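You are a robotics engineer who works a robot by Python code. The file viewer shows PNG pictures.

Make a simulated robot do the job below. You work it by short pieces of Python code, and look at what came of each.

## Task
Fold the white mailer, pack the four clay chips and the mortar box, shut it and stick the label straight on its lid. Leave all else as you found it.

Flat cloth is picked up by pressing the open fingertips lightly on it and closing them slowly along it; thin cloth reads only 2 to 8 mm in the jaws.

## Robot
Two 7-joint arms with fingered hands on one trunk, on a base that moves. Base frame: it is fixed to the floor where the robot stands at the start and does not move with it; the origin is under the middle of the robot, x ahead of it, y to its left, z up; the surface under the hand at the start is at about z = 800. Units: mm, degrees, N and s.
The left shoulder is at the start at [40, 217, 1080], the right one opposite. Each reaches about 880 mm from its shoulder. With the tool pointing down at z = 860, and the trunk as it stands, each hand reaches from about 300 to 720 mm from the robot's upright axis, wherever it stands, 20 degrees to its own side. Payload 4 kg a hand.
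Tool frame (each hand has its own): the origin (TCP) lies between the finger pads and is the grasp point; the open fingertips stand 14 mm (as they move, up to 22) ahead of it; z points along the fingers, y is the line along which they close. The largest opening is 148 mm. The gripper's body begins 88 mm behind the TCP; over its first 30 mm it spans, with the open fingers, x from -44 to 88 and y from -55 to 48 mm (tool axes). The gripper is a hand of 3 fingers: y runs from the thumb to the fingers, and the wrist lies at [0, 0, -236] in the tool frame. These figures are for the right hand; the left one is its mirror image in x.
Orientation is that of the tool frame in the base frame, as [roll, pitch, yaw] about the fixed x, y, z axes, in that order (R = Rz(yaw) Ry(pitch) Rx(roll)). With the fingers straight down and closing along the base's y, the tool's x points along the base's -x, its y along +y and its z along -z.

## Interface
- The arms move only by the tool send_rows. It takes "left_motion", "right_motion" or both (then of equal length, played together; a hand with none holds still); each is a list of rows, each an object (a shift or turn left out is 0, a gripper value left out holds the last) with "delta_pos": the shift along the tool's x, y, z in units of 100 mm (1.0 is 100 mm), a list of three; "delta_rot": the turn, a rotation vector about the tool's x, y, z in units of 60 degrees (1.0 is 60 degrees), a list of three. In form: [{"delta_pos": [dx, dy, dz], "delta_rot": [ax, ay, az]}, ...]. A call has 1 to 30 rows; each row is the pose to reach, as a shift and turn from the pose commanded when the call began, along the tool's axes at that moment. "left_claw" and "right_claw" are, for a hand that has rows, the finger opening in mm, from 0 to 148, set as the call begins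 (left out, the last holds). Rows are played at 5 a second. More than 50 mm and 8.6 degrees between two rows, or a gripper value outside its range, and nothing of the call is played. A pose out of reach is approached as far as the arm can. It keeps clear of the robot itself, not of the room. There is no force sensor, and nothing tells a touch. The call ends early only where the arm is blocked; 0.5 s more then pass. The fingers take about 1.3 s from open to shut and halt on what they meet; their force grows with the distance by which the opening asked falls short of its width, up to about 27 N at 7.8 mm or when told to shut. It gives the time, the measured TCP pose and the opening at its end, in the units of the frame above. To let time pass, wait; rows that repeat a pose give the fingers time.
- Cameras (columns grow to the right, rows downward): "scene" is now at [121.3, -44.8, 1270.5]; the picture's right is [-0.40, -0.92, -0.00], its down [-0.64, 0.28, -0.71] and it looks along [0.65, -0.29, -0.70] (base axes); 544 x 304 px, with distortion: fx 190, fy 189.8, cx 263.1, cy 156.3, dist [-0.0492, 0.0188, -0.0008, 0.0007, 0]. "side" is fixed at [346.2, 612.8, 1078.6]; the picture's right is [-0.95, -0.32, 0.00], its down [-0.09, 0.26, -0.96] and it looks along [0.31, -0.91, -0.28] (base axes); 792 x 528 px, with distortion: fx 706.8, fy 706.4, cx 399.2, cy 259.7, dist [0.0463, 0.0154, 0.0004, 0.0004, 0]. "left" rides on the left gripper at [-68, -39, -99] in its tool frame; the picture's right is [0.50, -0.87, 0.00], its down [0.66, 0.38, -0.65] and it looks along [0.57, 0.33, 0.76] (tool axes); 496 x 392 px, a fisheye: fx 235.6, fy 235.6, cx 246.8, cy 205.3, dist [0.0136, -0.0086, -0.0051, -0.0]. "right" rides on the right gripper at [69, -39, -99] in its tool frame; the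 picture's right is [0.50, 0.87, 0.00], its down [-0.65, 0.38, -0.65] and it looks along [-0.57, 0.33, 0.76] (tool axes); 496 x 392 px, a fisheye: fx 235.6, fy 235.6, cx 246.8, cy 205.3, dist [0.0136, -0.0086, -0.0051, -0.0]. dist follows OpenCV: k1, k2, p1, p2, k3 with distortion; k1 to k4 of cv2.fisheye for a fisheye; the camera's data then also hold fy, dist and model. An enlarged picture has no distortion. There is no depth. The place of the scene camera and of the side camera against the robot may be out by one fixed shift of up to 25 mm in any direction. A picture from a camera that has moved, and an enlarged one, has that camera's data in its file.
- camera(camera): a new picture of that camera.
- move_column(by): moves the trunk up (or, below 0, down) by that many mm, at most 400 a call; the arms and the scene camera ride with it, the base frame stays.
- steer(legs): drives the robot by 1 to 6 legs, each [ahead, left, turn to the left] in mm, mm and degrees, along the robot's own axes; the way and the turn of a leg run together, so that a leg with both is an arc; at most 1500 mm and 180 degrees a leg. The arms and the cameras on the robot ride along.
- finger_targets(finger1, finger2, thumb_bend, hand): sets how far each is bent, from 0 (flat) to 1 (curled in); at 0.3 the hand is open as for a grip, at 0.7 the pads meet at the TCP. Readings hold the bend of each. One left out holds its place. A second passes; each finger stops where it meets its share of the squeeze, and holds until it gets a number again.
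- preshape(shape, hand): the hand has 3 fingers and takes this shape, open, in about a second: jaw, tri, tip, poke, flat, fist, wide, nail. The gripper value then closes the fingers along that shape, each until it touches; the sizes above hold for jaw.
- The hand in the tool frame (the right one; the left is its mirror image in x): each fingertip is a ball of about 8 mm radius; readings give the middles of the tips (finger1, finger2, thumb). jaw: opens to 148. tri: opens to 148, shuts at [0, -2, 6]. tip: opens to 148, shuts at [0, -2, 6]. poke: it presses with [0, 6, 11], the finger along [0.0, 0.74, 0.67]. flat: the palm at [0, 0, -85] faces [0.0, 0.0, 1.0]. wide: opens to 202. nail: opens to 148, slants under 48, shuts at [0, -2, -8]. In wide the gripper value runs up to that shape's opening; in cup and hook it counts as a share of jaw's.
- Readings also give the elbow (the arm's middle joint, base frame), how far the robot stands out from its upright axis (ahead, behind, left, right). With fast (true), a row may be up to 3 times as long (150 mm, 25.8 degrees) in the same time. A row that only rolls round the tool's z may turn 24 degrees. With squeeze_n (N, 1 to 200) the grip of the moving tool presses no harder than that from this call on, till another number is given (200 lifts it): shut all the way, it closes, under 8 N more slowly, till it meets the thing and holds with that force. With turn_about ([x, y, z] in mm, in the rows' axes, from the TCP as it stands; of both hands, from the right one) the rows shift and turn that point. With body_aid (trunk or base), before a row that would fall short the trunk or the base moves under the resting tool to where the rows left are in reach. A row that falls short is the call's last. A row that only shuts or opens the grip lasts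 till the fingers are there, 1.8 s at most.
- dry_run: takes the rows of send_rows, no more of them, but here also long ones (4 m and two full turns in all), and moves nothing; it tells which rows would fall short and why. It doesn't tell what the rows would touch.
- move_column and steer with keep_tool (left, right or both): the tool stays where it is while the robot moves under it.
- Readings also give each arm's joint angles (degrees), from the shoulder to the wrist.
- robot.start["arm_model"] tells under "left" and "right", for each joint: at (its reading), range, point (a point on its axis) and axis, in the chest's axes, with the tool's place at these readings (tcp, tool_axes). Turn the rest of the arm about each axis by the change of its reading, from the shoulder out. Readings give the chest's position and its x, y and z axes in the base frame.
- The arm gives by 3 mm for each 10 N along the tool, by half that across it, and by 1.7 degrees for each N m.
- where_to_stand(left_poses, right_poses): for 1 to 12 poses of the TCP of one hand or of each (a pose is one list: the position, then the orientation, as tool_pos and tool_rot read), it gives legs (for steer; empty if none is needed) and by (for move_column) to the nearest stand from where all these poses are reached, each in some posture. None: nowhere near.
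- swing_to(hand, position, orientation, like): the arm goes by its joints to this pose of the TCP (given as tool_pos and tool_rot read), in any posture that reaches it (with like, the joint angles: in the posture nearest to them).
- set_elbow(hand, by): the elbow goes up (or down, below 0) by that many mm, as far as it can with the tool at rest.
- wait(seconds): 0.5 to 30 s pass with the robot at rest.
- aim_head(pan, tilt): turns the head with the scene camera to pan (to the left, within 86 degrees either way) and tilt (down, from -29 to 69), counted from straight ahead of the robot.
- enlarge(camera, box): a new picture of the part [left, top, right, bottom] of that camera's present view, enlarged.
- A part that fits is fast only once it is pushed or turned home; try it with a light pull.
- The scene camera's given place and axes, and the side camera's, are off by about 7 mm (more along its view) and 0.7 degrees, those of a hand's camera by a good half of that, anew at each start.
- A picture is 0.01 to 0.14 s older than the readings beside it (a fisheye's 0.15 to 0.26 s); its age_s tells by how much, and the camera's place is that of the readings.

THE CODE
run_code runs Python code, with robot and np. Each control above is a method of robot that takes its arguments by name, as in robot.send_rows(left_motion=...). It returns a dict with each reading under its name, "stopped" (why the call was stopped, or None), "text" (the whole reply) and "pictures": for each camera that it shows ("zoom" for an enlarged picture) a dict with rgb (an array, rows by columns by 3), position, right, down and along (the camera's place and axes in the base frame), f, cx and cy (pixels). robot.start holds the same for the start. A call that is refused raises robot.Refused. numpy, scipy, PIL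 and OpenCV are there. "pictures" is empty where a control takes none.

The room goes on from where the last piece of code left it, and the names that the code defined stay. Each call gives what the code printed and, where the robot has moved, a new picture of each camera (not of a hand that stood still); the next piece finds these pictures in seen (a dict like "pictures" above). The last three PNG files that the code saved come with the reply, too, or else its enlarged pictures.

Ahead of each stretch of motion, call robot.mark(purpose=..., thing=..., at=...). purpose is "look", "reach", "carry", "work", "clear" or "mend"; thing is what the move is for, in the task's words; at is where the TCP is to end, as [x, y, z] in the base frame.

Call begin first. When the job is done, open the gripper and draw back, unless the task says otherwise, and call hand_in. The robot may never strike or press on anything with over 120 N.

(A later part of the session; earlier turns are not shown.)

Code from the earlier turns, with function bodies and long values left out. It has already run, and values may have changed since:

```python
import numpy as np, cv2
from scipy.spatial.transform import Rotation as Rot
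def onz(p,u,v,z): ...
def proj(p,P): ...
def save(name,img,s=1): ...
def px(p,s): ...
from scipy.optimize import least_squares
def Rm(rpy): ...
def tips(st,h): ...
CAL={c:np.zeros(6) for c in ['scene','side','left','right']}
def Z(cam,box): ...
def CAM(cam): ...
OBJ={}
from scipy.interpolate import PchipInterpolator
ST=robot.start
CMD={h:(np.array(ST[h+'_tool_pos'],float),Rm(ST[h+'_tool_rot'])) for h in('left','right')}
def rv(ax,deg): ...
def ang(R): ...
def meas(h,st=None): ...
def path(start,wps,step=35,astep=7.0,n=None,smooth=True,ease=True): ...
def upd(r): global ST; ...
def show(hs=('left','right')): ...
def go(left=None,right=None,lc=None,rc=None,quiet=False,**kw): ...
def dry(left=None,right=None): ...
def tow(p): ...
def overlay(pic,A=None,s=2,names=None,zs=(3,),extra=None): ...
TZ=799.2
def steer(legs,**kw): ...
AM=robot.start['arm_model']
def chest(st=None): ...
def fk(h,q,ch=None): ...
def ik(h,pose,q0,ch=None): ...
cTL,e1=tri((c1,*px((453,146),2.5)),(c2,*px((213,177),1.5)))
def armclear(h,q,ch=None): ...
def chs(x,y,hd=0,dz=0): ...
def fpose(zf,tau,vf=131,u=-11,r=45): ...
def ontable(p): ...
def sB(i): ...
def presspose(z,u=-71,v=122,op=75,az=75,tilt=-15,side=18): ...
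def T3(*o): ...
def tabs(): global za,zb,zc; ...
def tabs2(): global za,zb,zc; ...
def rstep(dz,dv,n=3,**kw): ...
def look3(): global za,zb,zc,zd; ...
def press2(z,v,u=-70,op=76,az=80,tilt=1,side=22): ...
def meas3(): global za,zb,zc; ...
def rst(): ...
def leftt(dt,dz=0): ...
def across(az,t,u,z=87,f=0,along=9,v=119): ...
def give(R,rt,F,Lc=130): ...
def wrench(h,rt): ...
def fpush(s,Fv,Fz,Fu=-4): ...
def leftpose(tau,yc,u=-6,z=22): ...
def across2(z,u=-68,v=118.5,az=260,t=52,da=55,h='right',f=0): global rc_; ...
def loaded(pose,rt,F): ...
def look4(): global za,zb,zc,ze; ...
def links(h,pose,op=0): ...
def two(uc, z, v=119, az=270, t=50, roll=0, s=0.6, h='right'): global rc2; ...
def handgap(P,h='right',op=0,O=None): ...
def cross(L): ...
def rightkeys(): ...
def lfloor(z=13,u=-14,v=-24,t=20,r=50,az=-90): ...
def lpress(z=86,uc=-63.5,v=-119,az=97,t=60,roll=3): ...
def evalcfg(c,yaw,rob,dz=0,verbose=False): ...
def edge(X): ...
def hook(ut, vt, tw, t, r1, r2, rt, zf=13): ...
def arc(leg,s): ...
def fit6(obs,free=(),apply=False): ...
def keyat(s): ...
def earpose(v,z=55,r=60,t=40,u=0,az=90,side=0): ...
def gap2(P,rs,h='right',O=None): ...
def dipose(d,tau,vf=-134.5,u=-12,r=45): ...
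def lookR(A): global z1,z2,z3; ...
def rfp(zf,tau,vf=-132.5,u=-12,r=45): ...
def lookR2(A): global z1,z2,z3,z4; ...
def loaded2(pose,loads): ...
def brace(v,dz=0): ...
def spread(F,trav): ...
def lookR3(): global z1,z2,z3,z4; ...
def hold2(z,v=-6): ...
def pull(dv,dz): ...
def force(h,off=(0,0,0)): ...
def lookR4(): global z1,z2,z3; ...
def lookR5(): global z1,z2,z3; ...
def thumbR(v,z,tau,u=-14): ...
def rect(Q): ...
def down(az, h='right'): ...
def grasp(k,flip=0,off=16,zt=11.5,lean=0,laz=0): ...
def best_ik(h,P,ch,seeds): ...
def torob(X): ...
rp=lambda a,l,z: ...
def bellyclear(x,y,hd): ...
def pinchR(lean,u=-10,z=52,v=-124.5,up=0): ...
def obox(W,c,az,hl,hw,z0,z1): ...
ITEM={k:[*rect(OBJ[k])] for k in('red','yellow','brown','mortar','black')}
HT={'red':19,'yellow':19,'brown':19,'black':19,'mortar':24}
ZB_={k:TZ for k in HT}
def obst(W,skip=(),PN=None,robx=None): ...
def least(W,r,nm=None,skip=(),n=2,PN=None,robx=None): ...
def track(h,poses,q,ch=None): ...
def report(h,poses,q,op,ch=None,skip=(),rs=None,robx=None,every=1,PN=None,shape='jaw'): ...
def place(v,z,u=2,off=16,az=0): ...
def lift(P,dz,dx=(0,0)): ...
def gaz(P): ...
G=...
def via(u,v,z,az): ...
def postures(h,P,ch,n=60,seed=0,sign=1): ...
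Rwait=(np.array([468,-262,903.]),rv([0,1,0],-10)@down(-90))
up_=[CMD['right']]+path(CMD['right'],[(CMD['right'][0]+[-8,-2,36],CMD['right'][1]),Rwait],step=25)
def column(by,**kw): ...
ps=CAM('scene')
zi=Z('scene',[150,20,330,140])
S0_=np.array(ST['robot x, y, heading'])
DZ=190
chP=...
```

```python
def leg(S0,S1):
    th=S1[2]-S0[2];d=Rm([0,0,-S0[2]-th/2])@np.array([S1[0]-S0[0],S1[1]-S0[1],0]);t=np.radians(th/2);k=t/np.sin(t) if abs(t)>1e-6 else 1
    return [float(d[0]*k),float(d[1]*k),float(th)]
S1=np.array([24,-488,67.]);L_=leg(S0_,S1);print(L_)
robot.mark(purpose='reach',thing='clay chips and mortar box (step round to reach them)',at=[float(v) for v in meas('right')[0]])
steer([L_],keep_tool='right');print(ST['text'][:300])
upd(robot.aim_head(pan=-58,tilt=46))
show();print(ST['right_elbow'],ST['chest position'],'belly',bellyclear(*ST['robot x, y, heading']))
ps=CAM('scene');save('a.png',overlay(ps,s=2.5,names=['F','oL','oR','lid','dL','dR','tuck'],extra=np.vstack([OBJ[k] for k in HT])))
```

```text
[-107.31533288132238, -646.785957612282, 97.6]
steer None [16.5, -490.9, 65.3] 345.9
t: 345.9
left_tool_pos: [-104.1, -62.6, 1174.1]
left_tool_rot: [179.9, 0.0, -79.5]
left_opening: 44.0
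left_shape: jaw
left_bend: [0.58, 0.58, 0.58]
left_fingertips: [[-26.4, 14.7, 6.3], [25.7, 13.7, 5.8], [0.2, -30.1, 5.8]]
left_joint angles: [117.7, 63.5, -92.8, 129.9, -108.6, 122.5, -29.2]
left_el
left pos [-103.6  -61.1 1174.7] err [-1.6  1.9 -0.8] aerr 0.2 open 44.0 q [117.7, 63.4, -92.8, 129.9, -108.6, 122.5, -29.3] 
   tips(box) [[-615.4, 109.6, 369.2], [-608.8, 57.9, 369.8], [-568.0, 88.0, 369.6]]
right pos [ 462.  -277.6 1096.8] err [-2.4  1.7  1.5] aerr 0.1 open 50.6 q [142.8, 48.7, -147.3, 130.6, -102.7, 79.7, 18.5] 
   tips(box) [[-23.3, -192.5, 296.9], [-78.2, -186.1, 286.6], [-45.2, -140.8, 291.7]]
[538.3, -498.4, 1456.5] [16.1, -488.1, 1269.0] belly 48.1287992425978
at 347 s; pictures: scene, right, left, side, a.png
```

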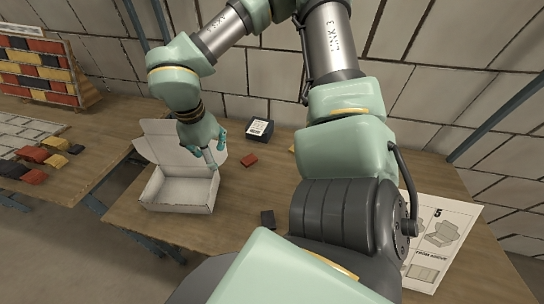

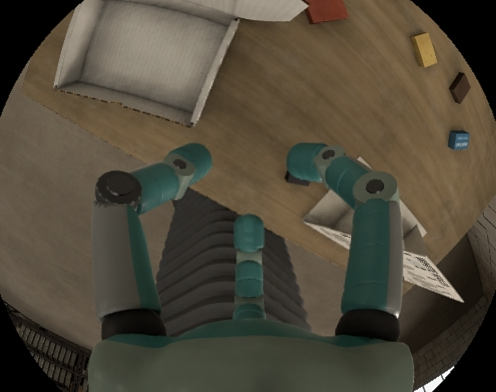

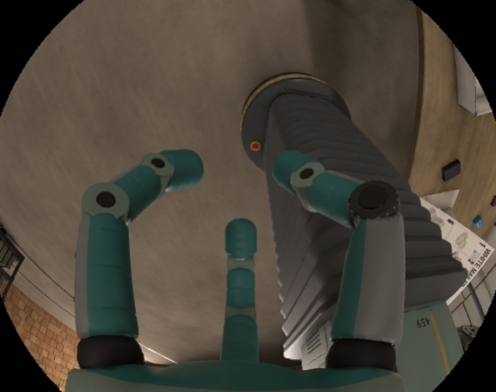

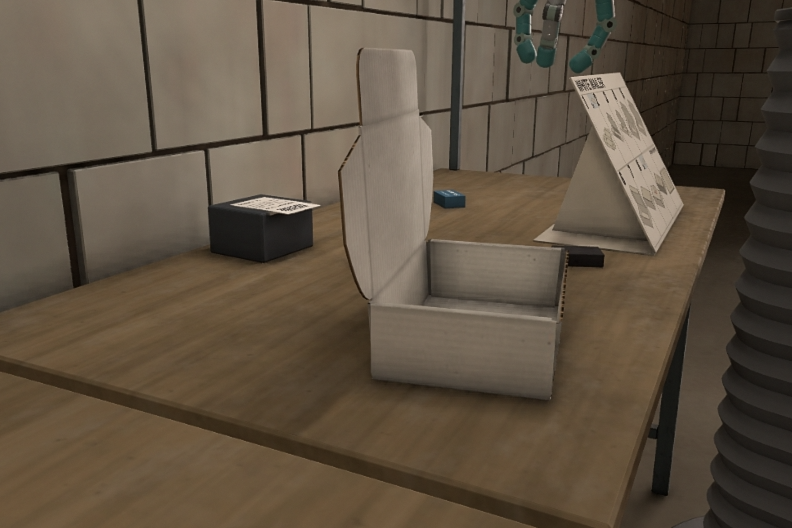

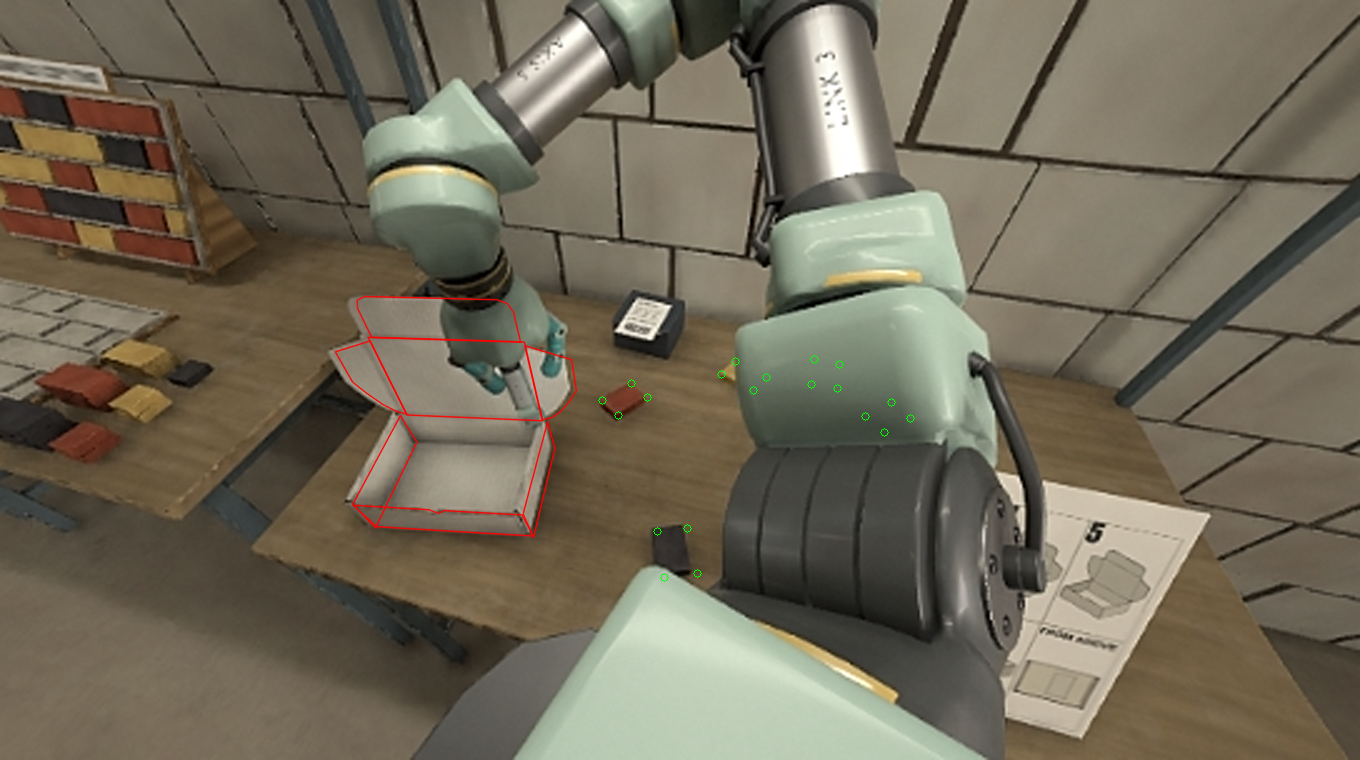

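```python
zs=Z('side',[480,0,660,120]);save('a.png',overlay(zs,s=1.5,names=['tuck'],extra=tips(ST,'right')))
rz=Z('right',[40,0,260,140]);save('b.png',overlay(rz,s=2.5,names=['F','oL','oR','iL','iR','base','B'],zs=(3,)))
rz2=Z('right',[280,0,490,170]);save('c.png',overlay(rz2,s=2.5,names=['dR'],extra=np.vstack([OBJ[k] for k in HT])))
print(CAL)
```

```text
{'scene': array([ 2.3, -7.9, -2.8, -1. , -0. ,  0.2]), 'side': array([ -5. , -15.3,   5.4,   0. ,   0. ,  -0.5]), 'left': array([ 4.3, -2.1,  1.1,  0.2, -0.1,  0.1]), 'right': array([-0.4,  3.5, -4.9, -0.1, -0.1,  0.1])}
at 347 s; pictures: a.png, b.png, c.png
```

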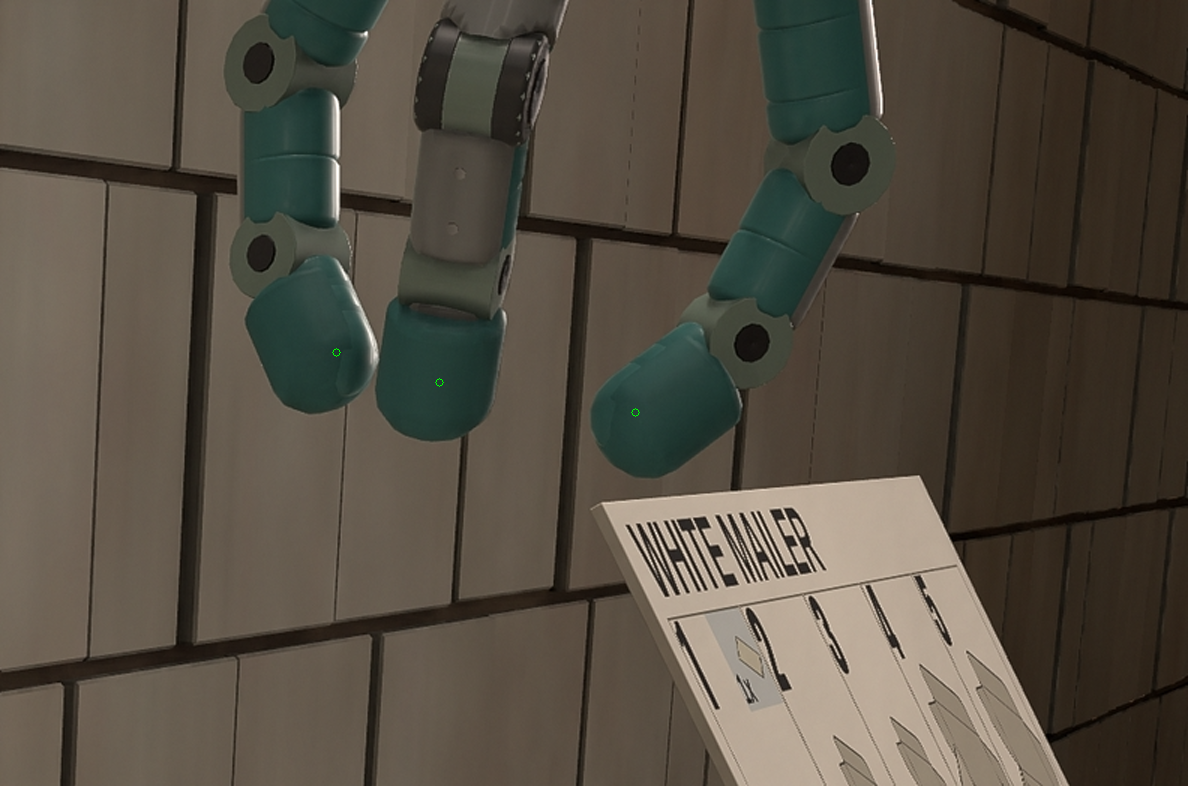

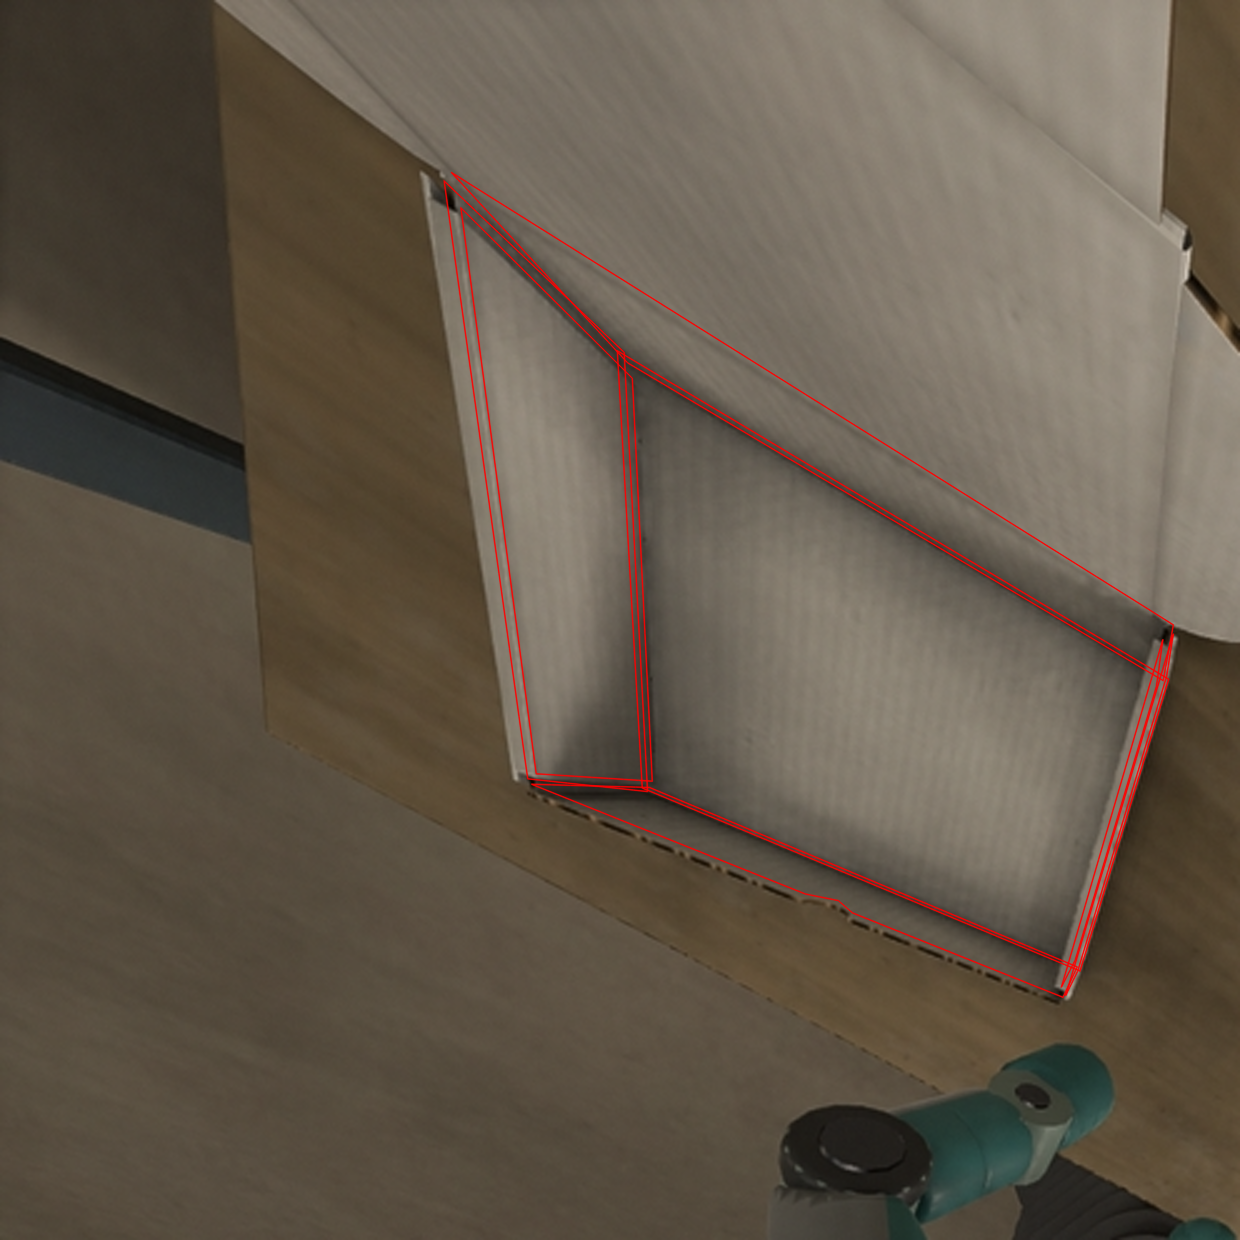

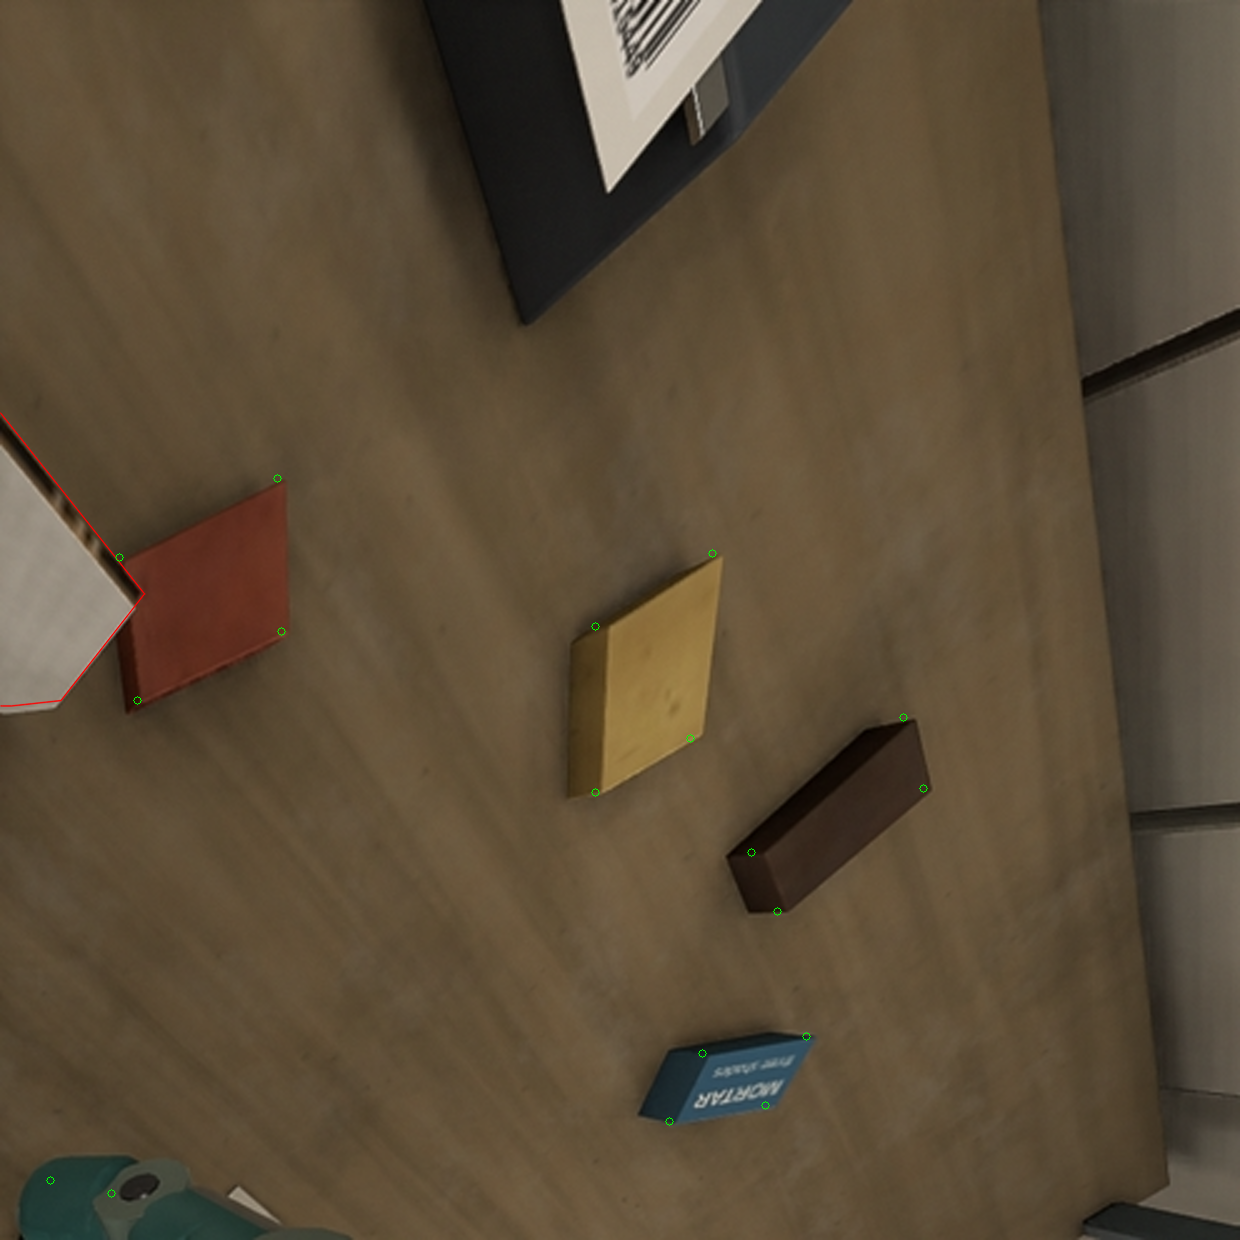

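```python
def fititem(k,obs,apply=True,dims=None,free_h=False):
    c,a,l,w=ITEM[k];l,w=dims or (l,w)
    def corners(x,l=l,w=w):
        Rz=Rm([0,0,x[2]]);return np.array([[x[0],x[1],0]])+np.array([[i*x[3]/2,j*x[4]/2,ZB_[k]+z] for z in(HT[k]+(x[5] if free_h else 0),0) for i,j in((1,1),(1,-1),(-1,-1),(-1,1))])@Rz.T
    x0=np.array([c[0],c[1],a,l,w,0.]);C0=corners(x0);idx=[]
    for pic,s,p,top in obs:
        uv=proj(pic,C0[:4] if top else C0[4:]);idx.append(int(np.linalg.norm(uv-px(p,s),axis=1).argmin())+(0 if top else 4))
    def res(x):
        C=corners(x);r=[]
        for (pic,s,p,top),i in zip(obs,idx): r+=list((proj(pic,C[i])[0]-px(p,s))/pic['f']*np.linalg.norm(C[i]-pic['position']))
        return np.r_[r,(x[3]-l)*0.3,(x[4]-w)*0.3,x[5]*0.05]
    so=least_squares(res,x0);x=so.x
    print(k,idx,'centre',x[:2].round(1),'shift',(x[:2]-c[:2]).round(1),'az %.1f (%.1f)'%(x[2],a),'dims',x[3:].round(1),'res',np.abs(so.fun[:-3]).max().round(1))
    if apply: ITEM[k]=[np.array([x[0],x[1],ZB_[k]+HT[k]]),x[2],x[3],x[4]];OBJ[k]=corners(x)[:4]
for k,pp in {'red':[(287,484),(289,635),(138,704)],'yellow':[(722,556),(703,736),(603,791),(609,627)],'brown':[(916,719),(931,789),(785,912),(764,852)],'mortar':[(812,1037),(771,1107),(676,1123),(708,1053)]}.items():
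    fititem(k,[(rz2,2.5,p,1) for p in pp],apply=False)
chP=chest();S1=tuple(ST['robot x, y, heading'])
G={'red':grasp('red',0,zt=14),'yellow':grasp('yellow',1,zt=14),'brown':grasp('brown',0,zt=14,lean=4,laz=165),'mortar':grasp('mortar',0,zt=15)}
pr=path(CMD['right'],[(np.array([585,-355,1000.]),down(-115)),lift(G['red'],110,(-12,-6)),lift(G['red'],50)],step=42,astep=8);print(len(pr))
q=report('right',pr+[G['red']],ST['right_joint angles'],100,chP,('table','red'))
dry(right=pr+[G['red']]);
```

```text
red [2, 3, 0] centre [ 702.3 -326.8] shift [ 0.5 -3.1] az 137.7 (138.3) dims [70.7 46.3  0. ] res 0.2
yellow [1, 2, 3, 0] centre [ 793.3 -545.5] shift [ 3.6 -5.6] az 58.1 (58.8) dims [68.8 46.5  0. ] res 1.8
brown [2, 3, 0, 1] centre [ 818.2 -703.6] shift [ 3.4 -6.5] az 170.6 (170.4) dims [69.8 45.7  0. ] res 0.7
mortar [2, 3, 0, 1] centre [ 715.2 -799.1] shift [ 2.2 -5.7] az 126.1 (126.2) dims [66.9 44.2  0. ] res 2.0
11
0 [ 478 -295 1084] [ 141   56 -147  130 -107   84   16] e0 elb z 1426 | tuck:f2_2=120 dR:tip0=121 | arm card=229
1 [ 495 -312 1070] [ 140   62 -147  129 -111   87   14] e0 elb z 1398 | tuck:f2_2=106 dR:tip2=107 | arm card=216
2 [ 516 -329 1054] [ 140   69 -147  128 -114   91   11] e0 elb z 1365 | dR:tip2=82 lid:f2_2=93 | arm card=202
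3 [ 542 -345 1033] [ 138   76 -147  124 -117   93    8] e0 elb z 1333 | dR:tip2=50 lid:f2_2=81 | arm card=184
4 [ 572 -354 1010] [ 136   80 -147  117 -117   91    5] e0 elb z 1312 | dR:f2_2=22 lid:f2_1=76 | arm tuck=166
5 [ 607 -354  986] [ 130   79 -146  109 -113   85    5] e0 elb z 1306 | dR:f2_2=29 lid:f2_1=82 | arm tuck=147
6 [ 646 -349  963] [ 123   76 -145   99 -108   79    6] e0 elb z 1306 | dR:palm=64 lid:palm=101 | arm tuck=132
7 [ 673 -343  940] [ 116   73 -143   91 -102   73    7] e0 elb z 1302 | dR:f1_1=50 lid:palm=101 | arm tuck=123
8 [ 684 -340  916] [ 110   71 -142   86  -98   68    8] e0 elb z 1295 | dR:f1_1=45 disp:tip2=94 | arm tuck=115
9 [ 689 -338  892] [ 104   69 -140   82  -95   64    7] e0 elb z 1284 | dR:f1_1=45 disp:f2_2=83 | arm dR=107
10 [ 691 -336  869] [  99   67 -139   79  -93   60    7] e0 elb z 1273 | dR:f1_0=48 disp:f2_2=78 | arm dR=90
11 [ 691 -336  819] [  89   64 -136   74  -87   52    6] e0 elb z 1245 | disp:cam=45 dR:wrist=59 | arm dR=61
every row is in reach
right fingertips at the last pose, as now bent (base frame): [[699.0, -363.0, 815.0], [657.0, -325.0, 815.0], [710.0, -307.0, 815.0]]
at 347 s; pictures: scene, side
```

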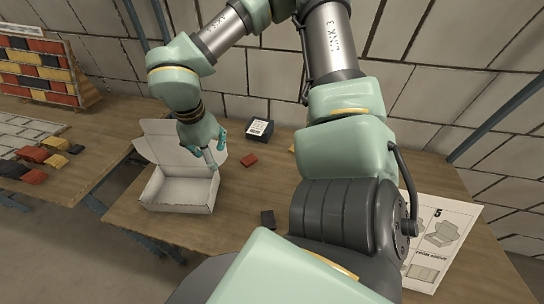

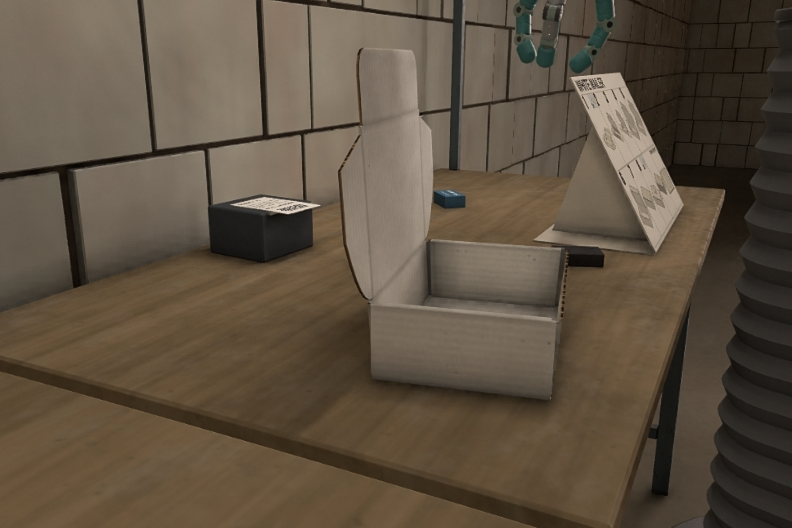

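```python
for k,pp in {'red':[(287,484),(289,635),(138,704)],'yellow':[(722,556),(703,736),(603,791),(609,627)],'brown':[(916,719),(931,789),(785,912),(764,852)],'mortar':[(812,1037),(771,1107),(676,1123),(708,1053)]}.items():
    fititem(k,[(rz2,2.5,p,1) for p in pp])
G={'red':grasp('red',0,zt=14),'yellow':grasp('yellow',1,zt=14),'brown':grasp('brown',0,zt=14,lean=4,laz=165),'mortar':grasp('mortar',0,zt=15)}
pr=path(CMD['right'],[(np.array([590,-366,1015.]),down(-115)),lift(G['red'],110,(-12,-6)),lift(G['red'],42)],step=42,astep=8)
robot.mark(purpose='reach',thing='red clay chip',at=[float(v) for v in G['red'][0]])
r=go(right=pr,rc=100);print(ST['right_elbow'])
def itempic(k,m=45,s=2.5,name='a.png',cam='right'):
    p=CAM(cam);uv=proj(p,OBJ[k]);c=uv.mean(0);hw=max(np.abs(uv-c).max()+m*0.5,42)
    z=Z(cam,[int(max(0,c[0]-hw)),int(max(0,c[1]-hw)),int(min(495,c[0]+hw)),int(min(391,c[1]+hw))]);save(name,overlay(z,s=s,names=['none'],extra=OBJ[k]));return z
zr=itempic('red')
```

```text
red [2, 3, 0] centre [ 702.3 -326.8] shift [ 0.5 -3.1] az 137.7 (138.3) dims [70.7 46.3  0. ] res 0.2
yellow [1, 2, 3, 0] centre [ 793.3 -545.5] shift [ 3.6 -5.6] az 58.1 (58.8) dims [68.8 46.5  0. ] res 1.8
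brown [2, 3, 0, 1] centre [ 818.2 -703.6] shift [ 3.4 -6.5] az 170.6 (170.4) dims [69.8 45.7  0. ] res 0.7
mortar [2, 3, 0, 1] centre [ 715.2 -799.1] shift [ 2.2 -5.7] az 126.1 (126.2) dims [66.9 44.2  0. ] res 2.0
t 350.5
right pos [ 689.2 -333.2  862.7] err [-2.3  5.4  1.5] aerr 0.4 open 97.5 q [88.1, 71.0, -121.4, 81.4, -103.4, 66.4, 8.4] 
   tips(box) [[186.2, -301.9, 57.5], [117.1, -230.2, 56.9], [213.6, -205.1, 57.8]]
[593.8, -556.9, 1249.6]
at 350 s; pictures: scene, right, side, a.png
```

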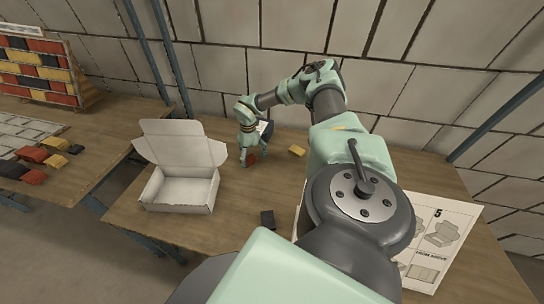

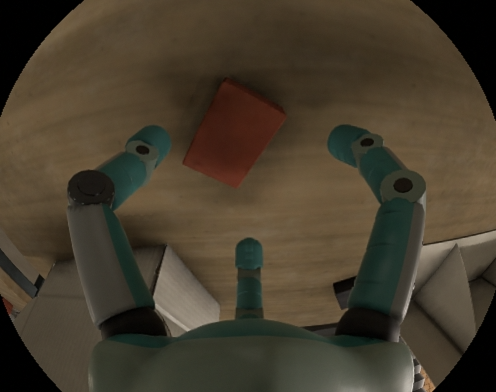

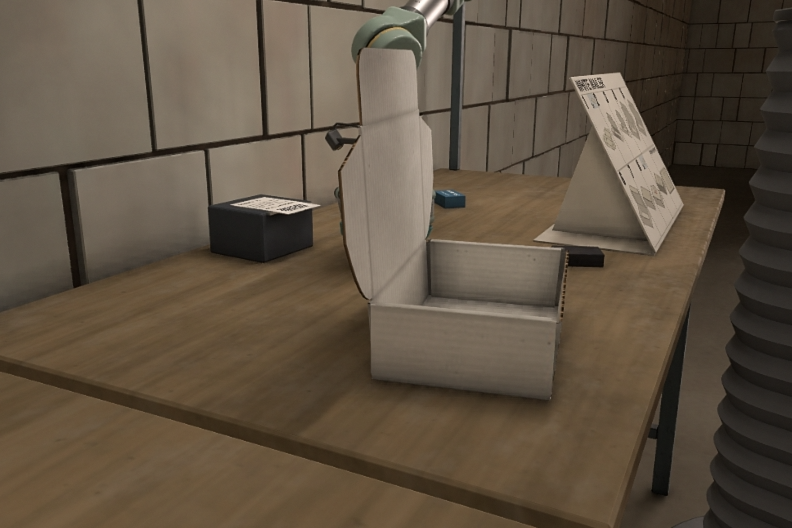

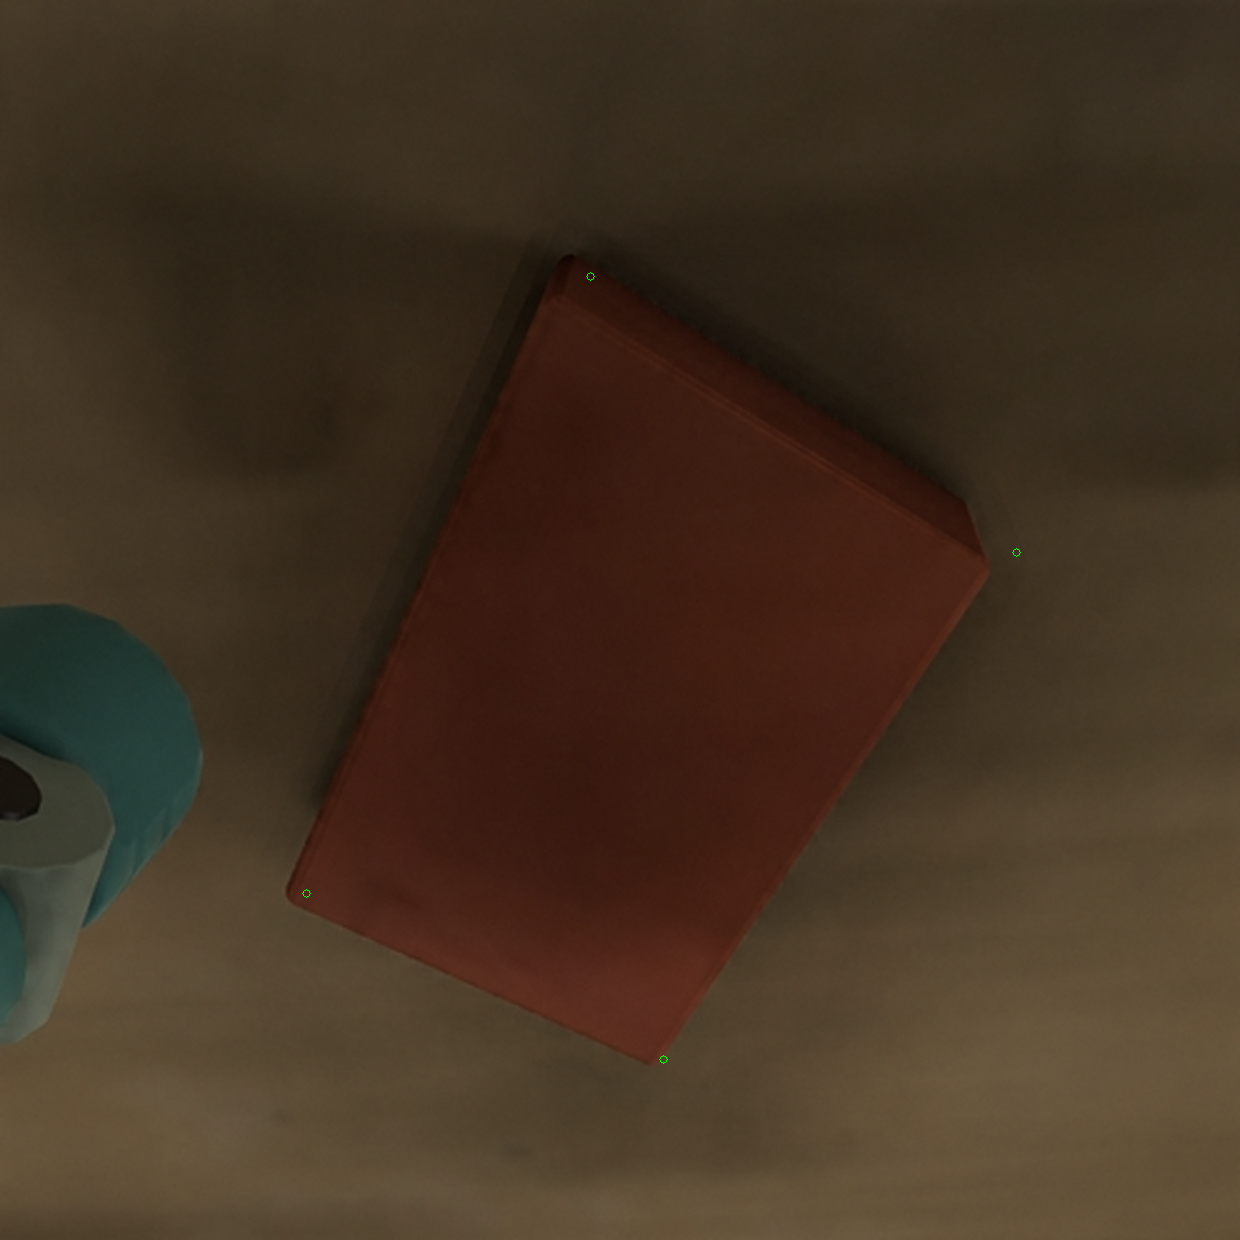

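```python
fititem('red',[(zr,2.5,p,1) for p in [(553,298),(992,565),(654,1068),(283,899)]]+[(zr,2.5,p,0) for p in [(566,251),(965,500)]],free_h=True)
def off(h='right'): return meas(h)[0]-CMD[h][0]
Gr=grasp('red',0,zt=14);o_=off();Gc=(Gr[0]-o_,Gr[1]);print(o_,Gc[0]-CMD['right'][0])
pr=path(CMD['right'],[Gc],step=20,n=3)
r=go(right=pr)
print('tips z',tips(ST,'right')[:,2]-TZ)
def initem(k,X): c,a,l,w=ITEM[k];return ((np.array(X)-[c[0],c[1],ZB_[k]])@Rm([0,0,a])).round(1)
print(initem('red',tips(ST,'right')))
r=go(right=[Gc],rc=0,squeeze_n=10)
print(initem('red',tips(ST,'right')),ST['right_fingertips'])
zr=itempic('red',m=80)
```

```text
red [2, 3, 0, 1, 6, 7] centre [ 702.  -324.3] shift [-0.3  2.5] az 138.3 (137.7) dims [69.5 47.1  0.9] res 0.4
[-2.3  5.4  1.5] [  2.2  -3.  -43.5]
t 351.5
right pos [ 692.2 -337.8  819.9] err [-1.5  3.8  2.2] aerr 0.2 open 97.5 q [80.3, 68.0, -120.1, 76.0, -99.2, 59.7, 7.5] 
   tips(box) [[189.3, -306.6, 15.0], [119.6, -235.5, 14.1], [215.9, -209.6, 14.7]]
tips z [15.  14.1 14.7]
[[-51.9  45.2  15. ]
 [ 47.7  45.9  14.1]
 [ -0.7 -41.3  14.7]]
t 354.5
right pos [ 691.9 -337.5  820.1] err [-1.8  4.1  2.4] aerr 0.2 open 57.7 q [80.4, 68.0, -120.1, 76.0, -99.3, 59.6, 7.6] 
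   tips(box) [[181.2, -277.1, 15.2], [154.7, -245.9, 13.7], [209.7, -215.8, 14.7]]
[[-25.1  30.6  15.2]
 [ 15.8  27.9  13.7]
 [ -0.8 -32.6  14.7]] [[23.8, 14.0, 5.7], [-17.0, 11.2, 7.2], [-0.3, -49.2, 6.2]]
at 355 s; pictures: scene, right, side, a.png
```

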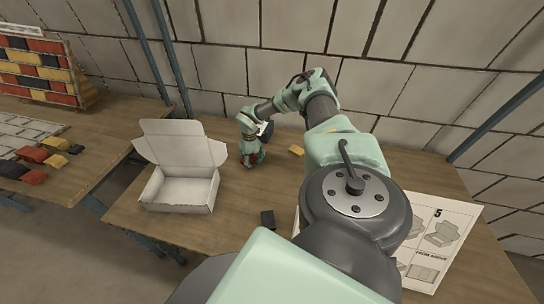

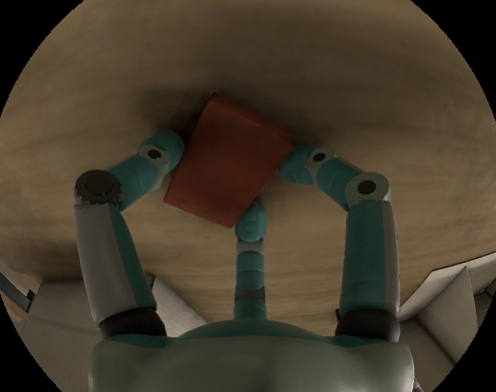

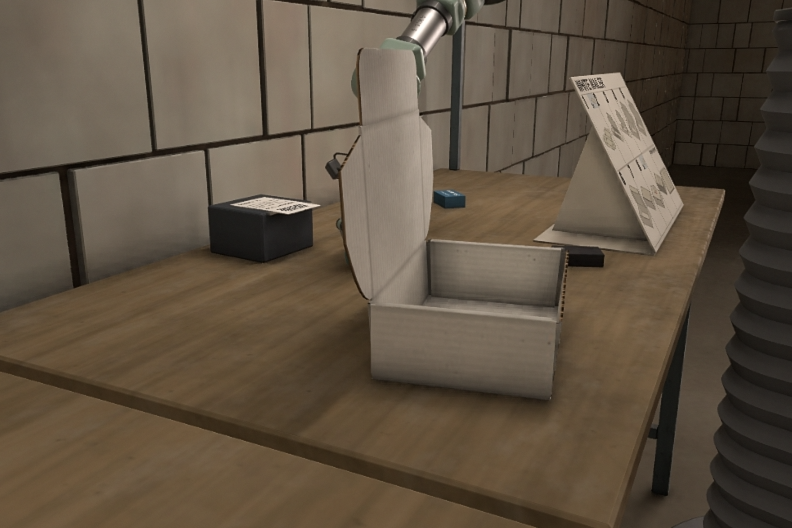

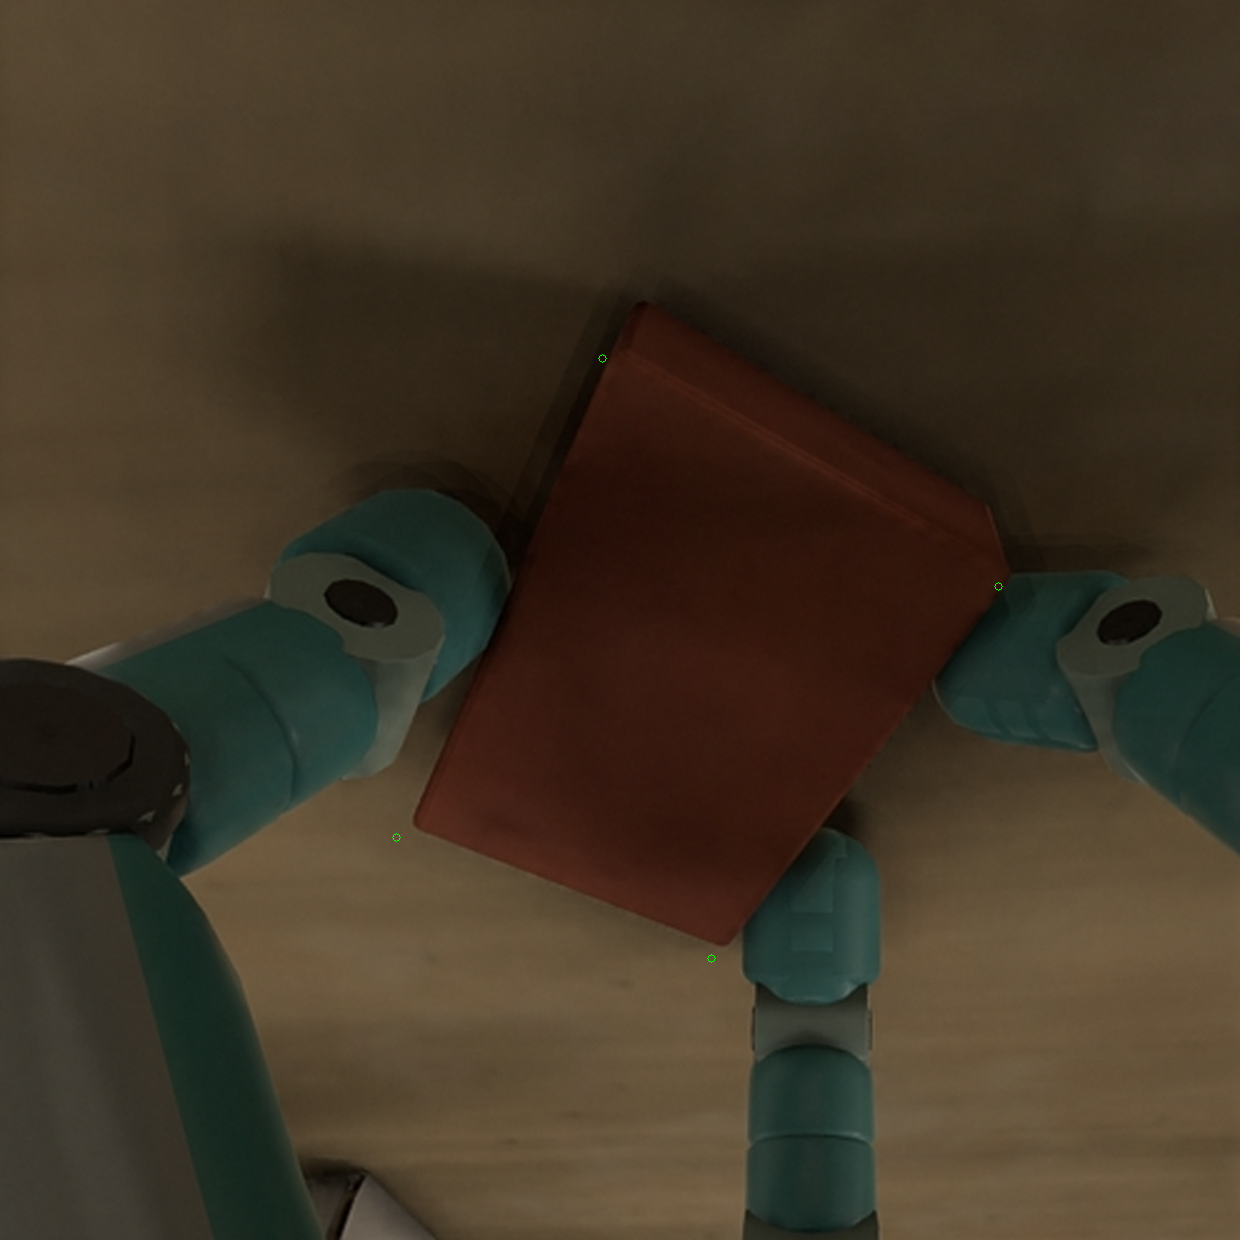

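```python
def heldoff():
    t=np.array(ST['right_fingertips']);return -((t[0,1]+t[1,1])/2+t[2,1])/2, tips(ST,'right')[:,2].mean()-TZ
OFF=np.array([-1.5,2.5,2.6])
def placec(v,zb,u=-2):
    o,zt=heldoff();P=place(v,zb+zt,u,o);return (P[0]-OFF,P[1])
def spread(start,pts,end,step=40,astep=7.2,hold0=0.0,hold1=0.0,turn=None):
    """positions through pts; the turn spread evenly over the way between two fractions"""
    P=np.array([start[0]]+list(pts)+[end[0]],float);c=np.linalg.norm(np.diff(P,axis=0),axis=1);c[0]*=1.5;c[-1]*=1.7
    t=np.r_[0,np.cumsum(c)];f=PchipInterpolator(t,P)
    rvv=Rot.from_matrix(end[1]@start[1].T).as_rotvec();A=np.degrees(np.linalg.norm(rvv))
    N=int(np.ceil(max(t[-1]/step,A/astep/(1-hold0-hold1))))
    while True:
        s=np.arange(1,N+1)/N;s=s-0.3*np.sin(2*np.pi*s)/(2*np.pi);w=np.clip((np.arange(1,N+1)/N-hold0)/(1-hold0-hold1),0,1);w=w-0.12*np.sin(2*np.pi*w)/(2*np.pi)
        out=[(f(a*t[-1]),Rot.from_rotvec(rvv*b).as_matrix()@start[1]) for a,b in zip(s,w)];B=[start]+out
        if all(np.linalg.norm(B[i+1][0]-B[i][0])<48.5 and ang(B[i][1].T@B[i+1][1])<8.4 for i in range(N)): return out
        N+=1
Pl=placec(39,3.2);print(heldoff())
pc=spread(CMD['right'],[CMD['right'][0]+[-8,-8,32],tow([60,-300,100]),tow([-8,-200,118]),tow([2,-40,116]),Pl[0]+[-1,-6,62]],Pl,hold0=0.04,hold1=0.2);print(len(pc))
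q=report('right',pc,ST['right_joint angles'],0,chP,('table','red','base'),rs=[28,22,50])
dry(right=pc);
```

```text
(np.float64(18.3), np.float64(14.52956148552596))
25
0 [ 692 -344  830] [  81   69 -120   76  -99   61    6] e0 elb z 1232 | disp:cam=53 dR:palm=64 | arm dR=71
1 [ 689 -347  842] [  84   70 -121   78 -101   63    0] e0 elb z 1239 | dR:palm=63 disp:cam=65 | arm dR=77
2 [ 684 -351  852] [  86   72 -121   81 -103   64   -5] e0 elb z 1245 | dR:palm=63 disp:cam=77 | arm dR=83
3 [ 673 -358  863] [  88   74 -122   86 -106   66   -9] e0 elb z 1251 | dR:palm=59 disp:cam=91 | arm dR=89
4 [ 654 -369  873] [  91   78 -123   93 -110   68  -12] e0 elb z 1256 | dR:palm=59 disp:cam=111 | arm dR=95
5 [ 630 -381  883] [  93   81 -123  101 -115   71  -15] e0 elb z 1258 | dR:f2_1=47 lid:f2_1=104 | arm dR=106
6 [ 603 -392  892] [  95   84 -123  108 -120   74  -18] e0 elb z 1259 | dR:f2_1=44 lid:f2_1=106 | arm dR=118
7 [ 579 -396  900] [  96   86 -123  114 -123   76  -22] e0 elb z 1259 | dR:f2_1=57 oR:f2_2=112 | arm card=127
8 [ 556 -385  906] [  96   84 -123  118 -125   78  -24] e0 elb z 1261 | dR:cam=40 lid:cam=98 | arm card=125
9 [ 531 -359  912] [  96   79 -123  121 -126   78  -25] e0 elb z 1265 | dR:cam=22 lid:cam=65 | arm dR=131
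10 [ 512 -326  916] [  96   73 -123  120 -125   78  -27] e0 elb z 1269 | dR:cam=37 lid:cam=45 | arm tuck=116
11 [ 506 -295  917] [  96   67 -122  117 -122   77  -33] e0 elb z 1272 | dR:f0_1=36 oR:tip2=37 | arm tuck=99
12 [ 505 -263  917] [  96   62 -122  113 -119   76  -41] e0 elb z 1275 | oR:tip2=28 sR:tip2=28 | arm tuck=82
13 [ 505 -229  917] [  96   57 -121  107 -116   75  -50] e0 elb z 1276 | iR:tip0=28 oR:tip0=28 | arm tuck=70
14 [ 504 -195  916] [  95   52 -120  101 -113   75  -59] e0 elb z 1276 | iR:tip1=27 sR:tip1=27 | arm tuck=63
15 [ 504 -163  916] [  94   47 -120   94 -110   75  -68] e0 elb z 1275 | lid:f0_1=36 iR:tip1=40 | arm tuck=61
16 [ 504 -134  915] [  93   43 -119   87 -107   75  -78] e0 elb z 1272 | lid:f0_1=38 F:tip2=44 | arm tuck=58
17 [ 508 -102  905] [  91   38 -118   78 -104   75  -89] e0 elb z 1262 | lid:f0_1=36 F:tip2=43 | arm tuck=49
18 [512 -77 892] [  88   33 -117   69 -101   75 -100] e0 elb z 1247 | lid:palm=31 tuck:wrist=37 | arm tuck=38
19 [513 -69 879] [  87   31 -117   65 -100   74 -108] e0 elb z 1237 | lid:palm=28 tuck:wrist=33 | arm tuck=33
20 [513 -67 868] [  85   31 -117   63 -100   73 -109] e0 elb z 1228 | lid:palm=27 tuck:wrist=31 | arm tuck=31
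21 [514 -65 856] [  84   30 -117   61 -100   72 -109] e0 elb z 1220 | lid:palm=25 tuck:wrist=30 | arm tuck=30
22 [514 -64 844] [  82   29 -116   59  -99   71 -110] e0 elb z 1211 | lid:palm=24 iL:f0_1=26 | arm tuck=29
23 [514 -64 832] [  81   28 -116   57  -99   70 -111] e0 elb z 1202 | iL:f0_1=23 lid:palm=23 | arm tuck=28
24 [514 -63 820] [  79   27 -116   55  -99   70 -111] e0 elb z 1193 | lid:palm=22 iL:f0_1=23 | arm tuck=27
every row is in reach
right fingertips at the last pose, as now bent (base frame): [[523.0, -35.0, 817.0], [523.0, -76.0, 815.0], [461.0, -64.0, 816.0]]
at 355 s; pictures: scene, side
```

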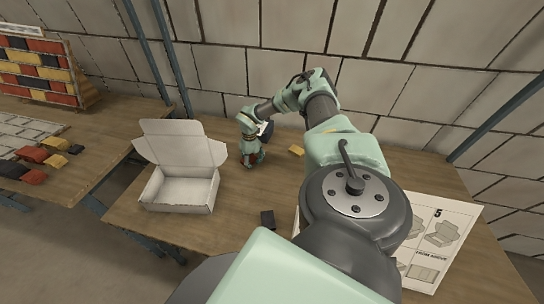

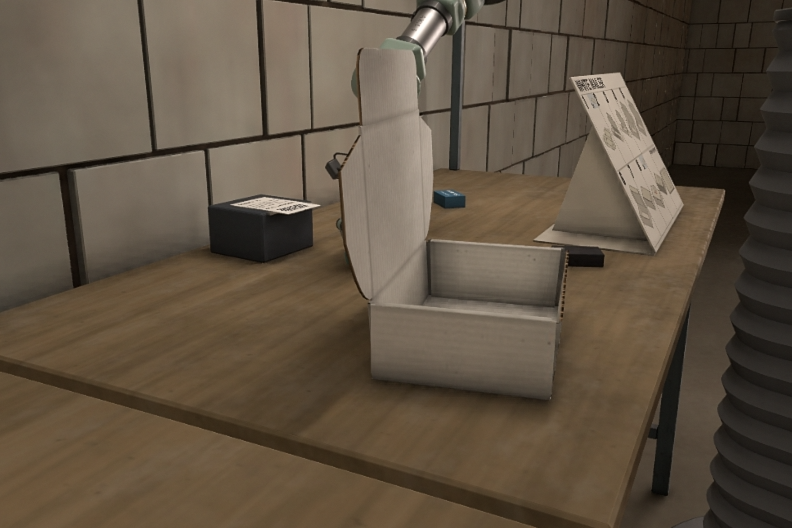

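```python
robot.mark(purpose='carry',thing='red clay chip',at=[float(v) for v in Pl[0]])
r=go(right=pc);print(ST['right_elbow'],ST['right_fingertips'])
zs=Z('side',[300,20,620,420]);save('a.png',zs,1.5)
```

```text
t 360.1
right pos [511.  -57.2 830.8] err [-2.8  6.2 10.5] aerr 0.8 open 34.3 q [80.0, 28.1, -114.8, 57.7, -101.0, 69.9, -108.6] 
   tips(box) [[7.6, 48.7, 36.1], [19.3, 45.3, 27.8], [-20.3, 43.1, 27.7]]
[497.5, -308.5, 1202.6] [[6.0, -7.6, -4.4], [2.5, 4.0, 3.8], [0.2, -35.6, 3.8]]
at 360 s; pictures: scene, right, side, a.png
```

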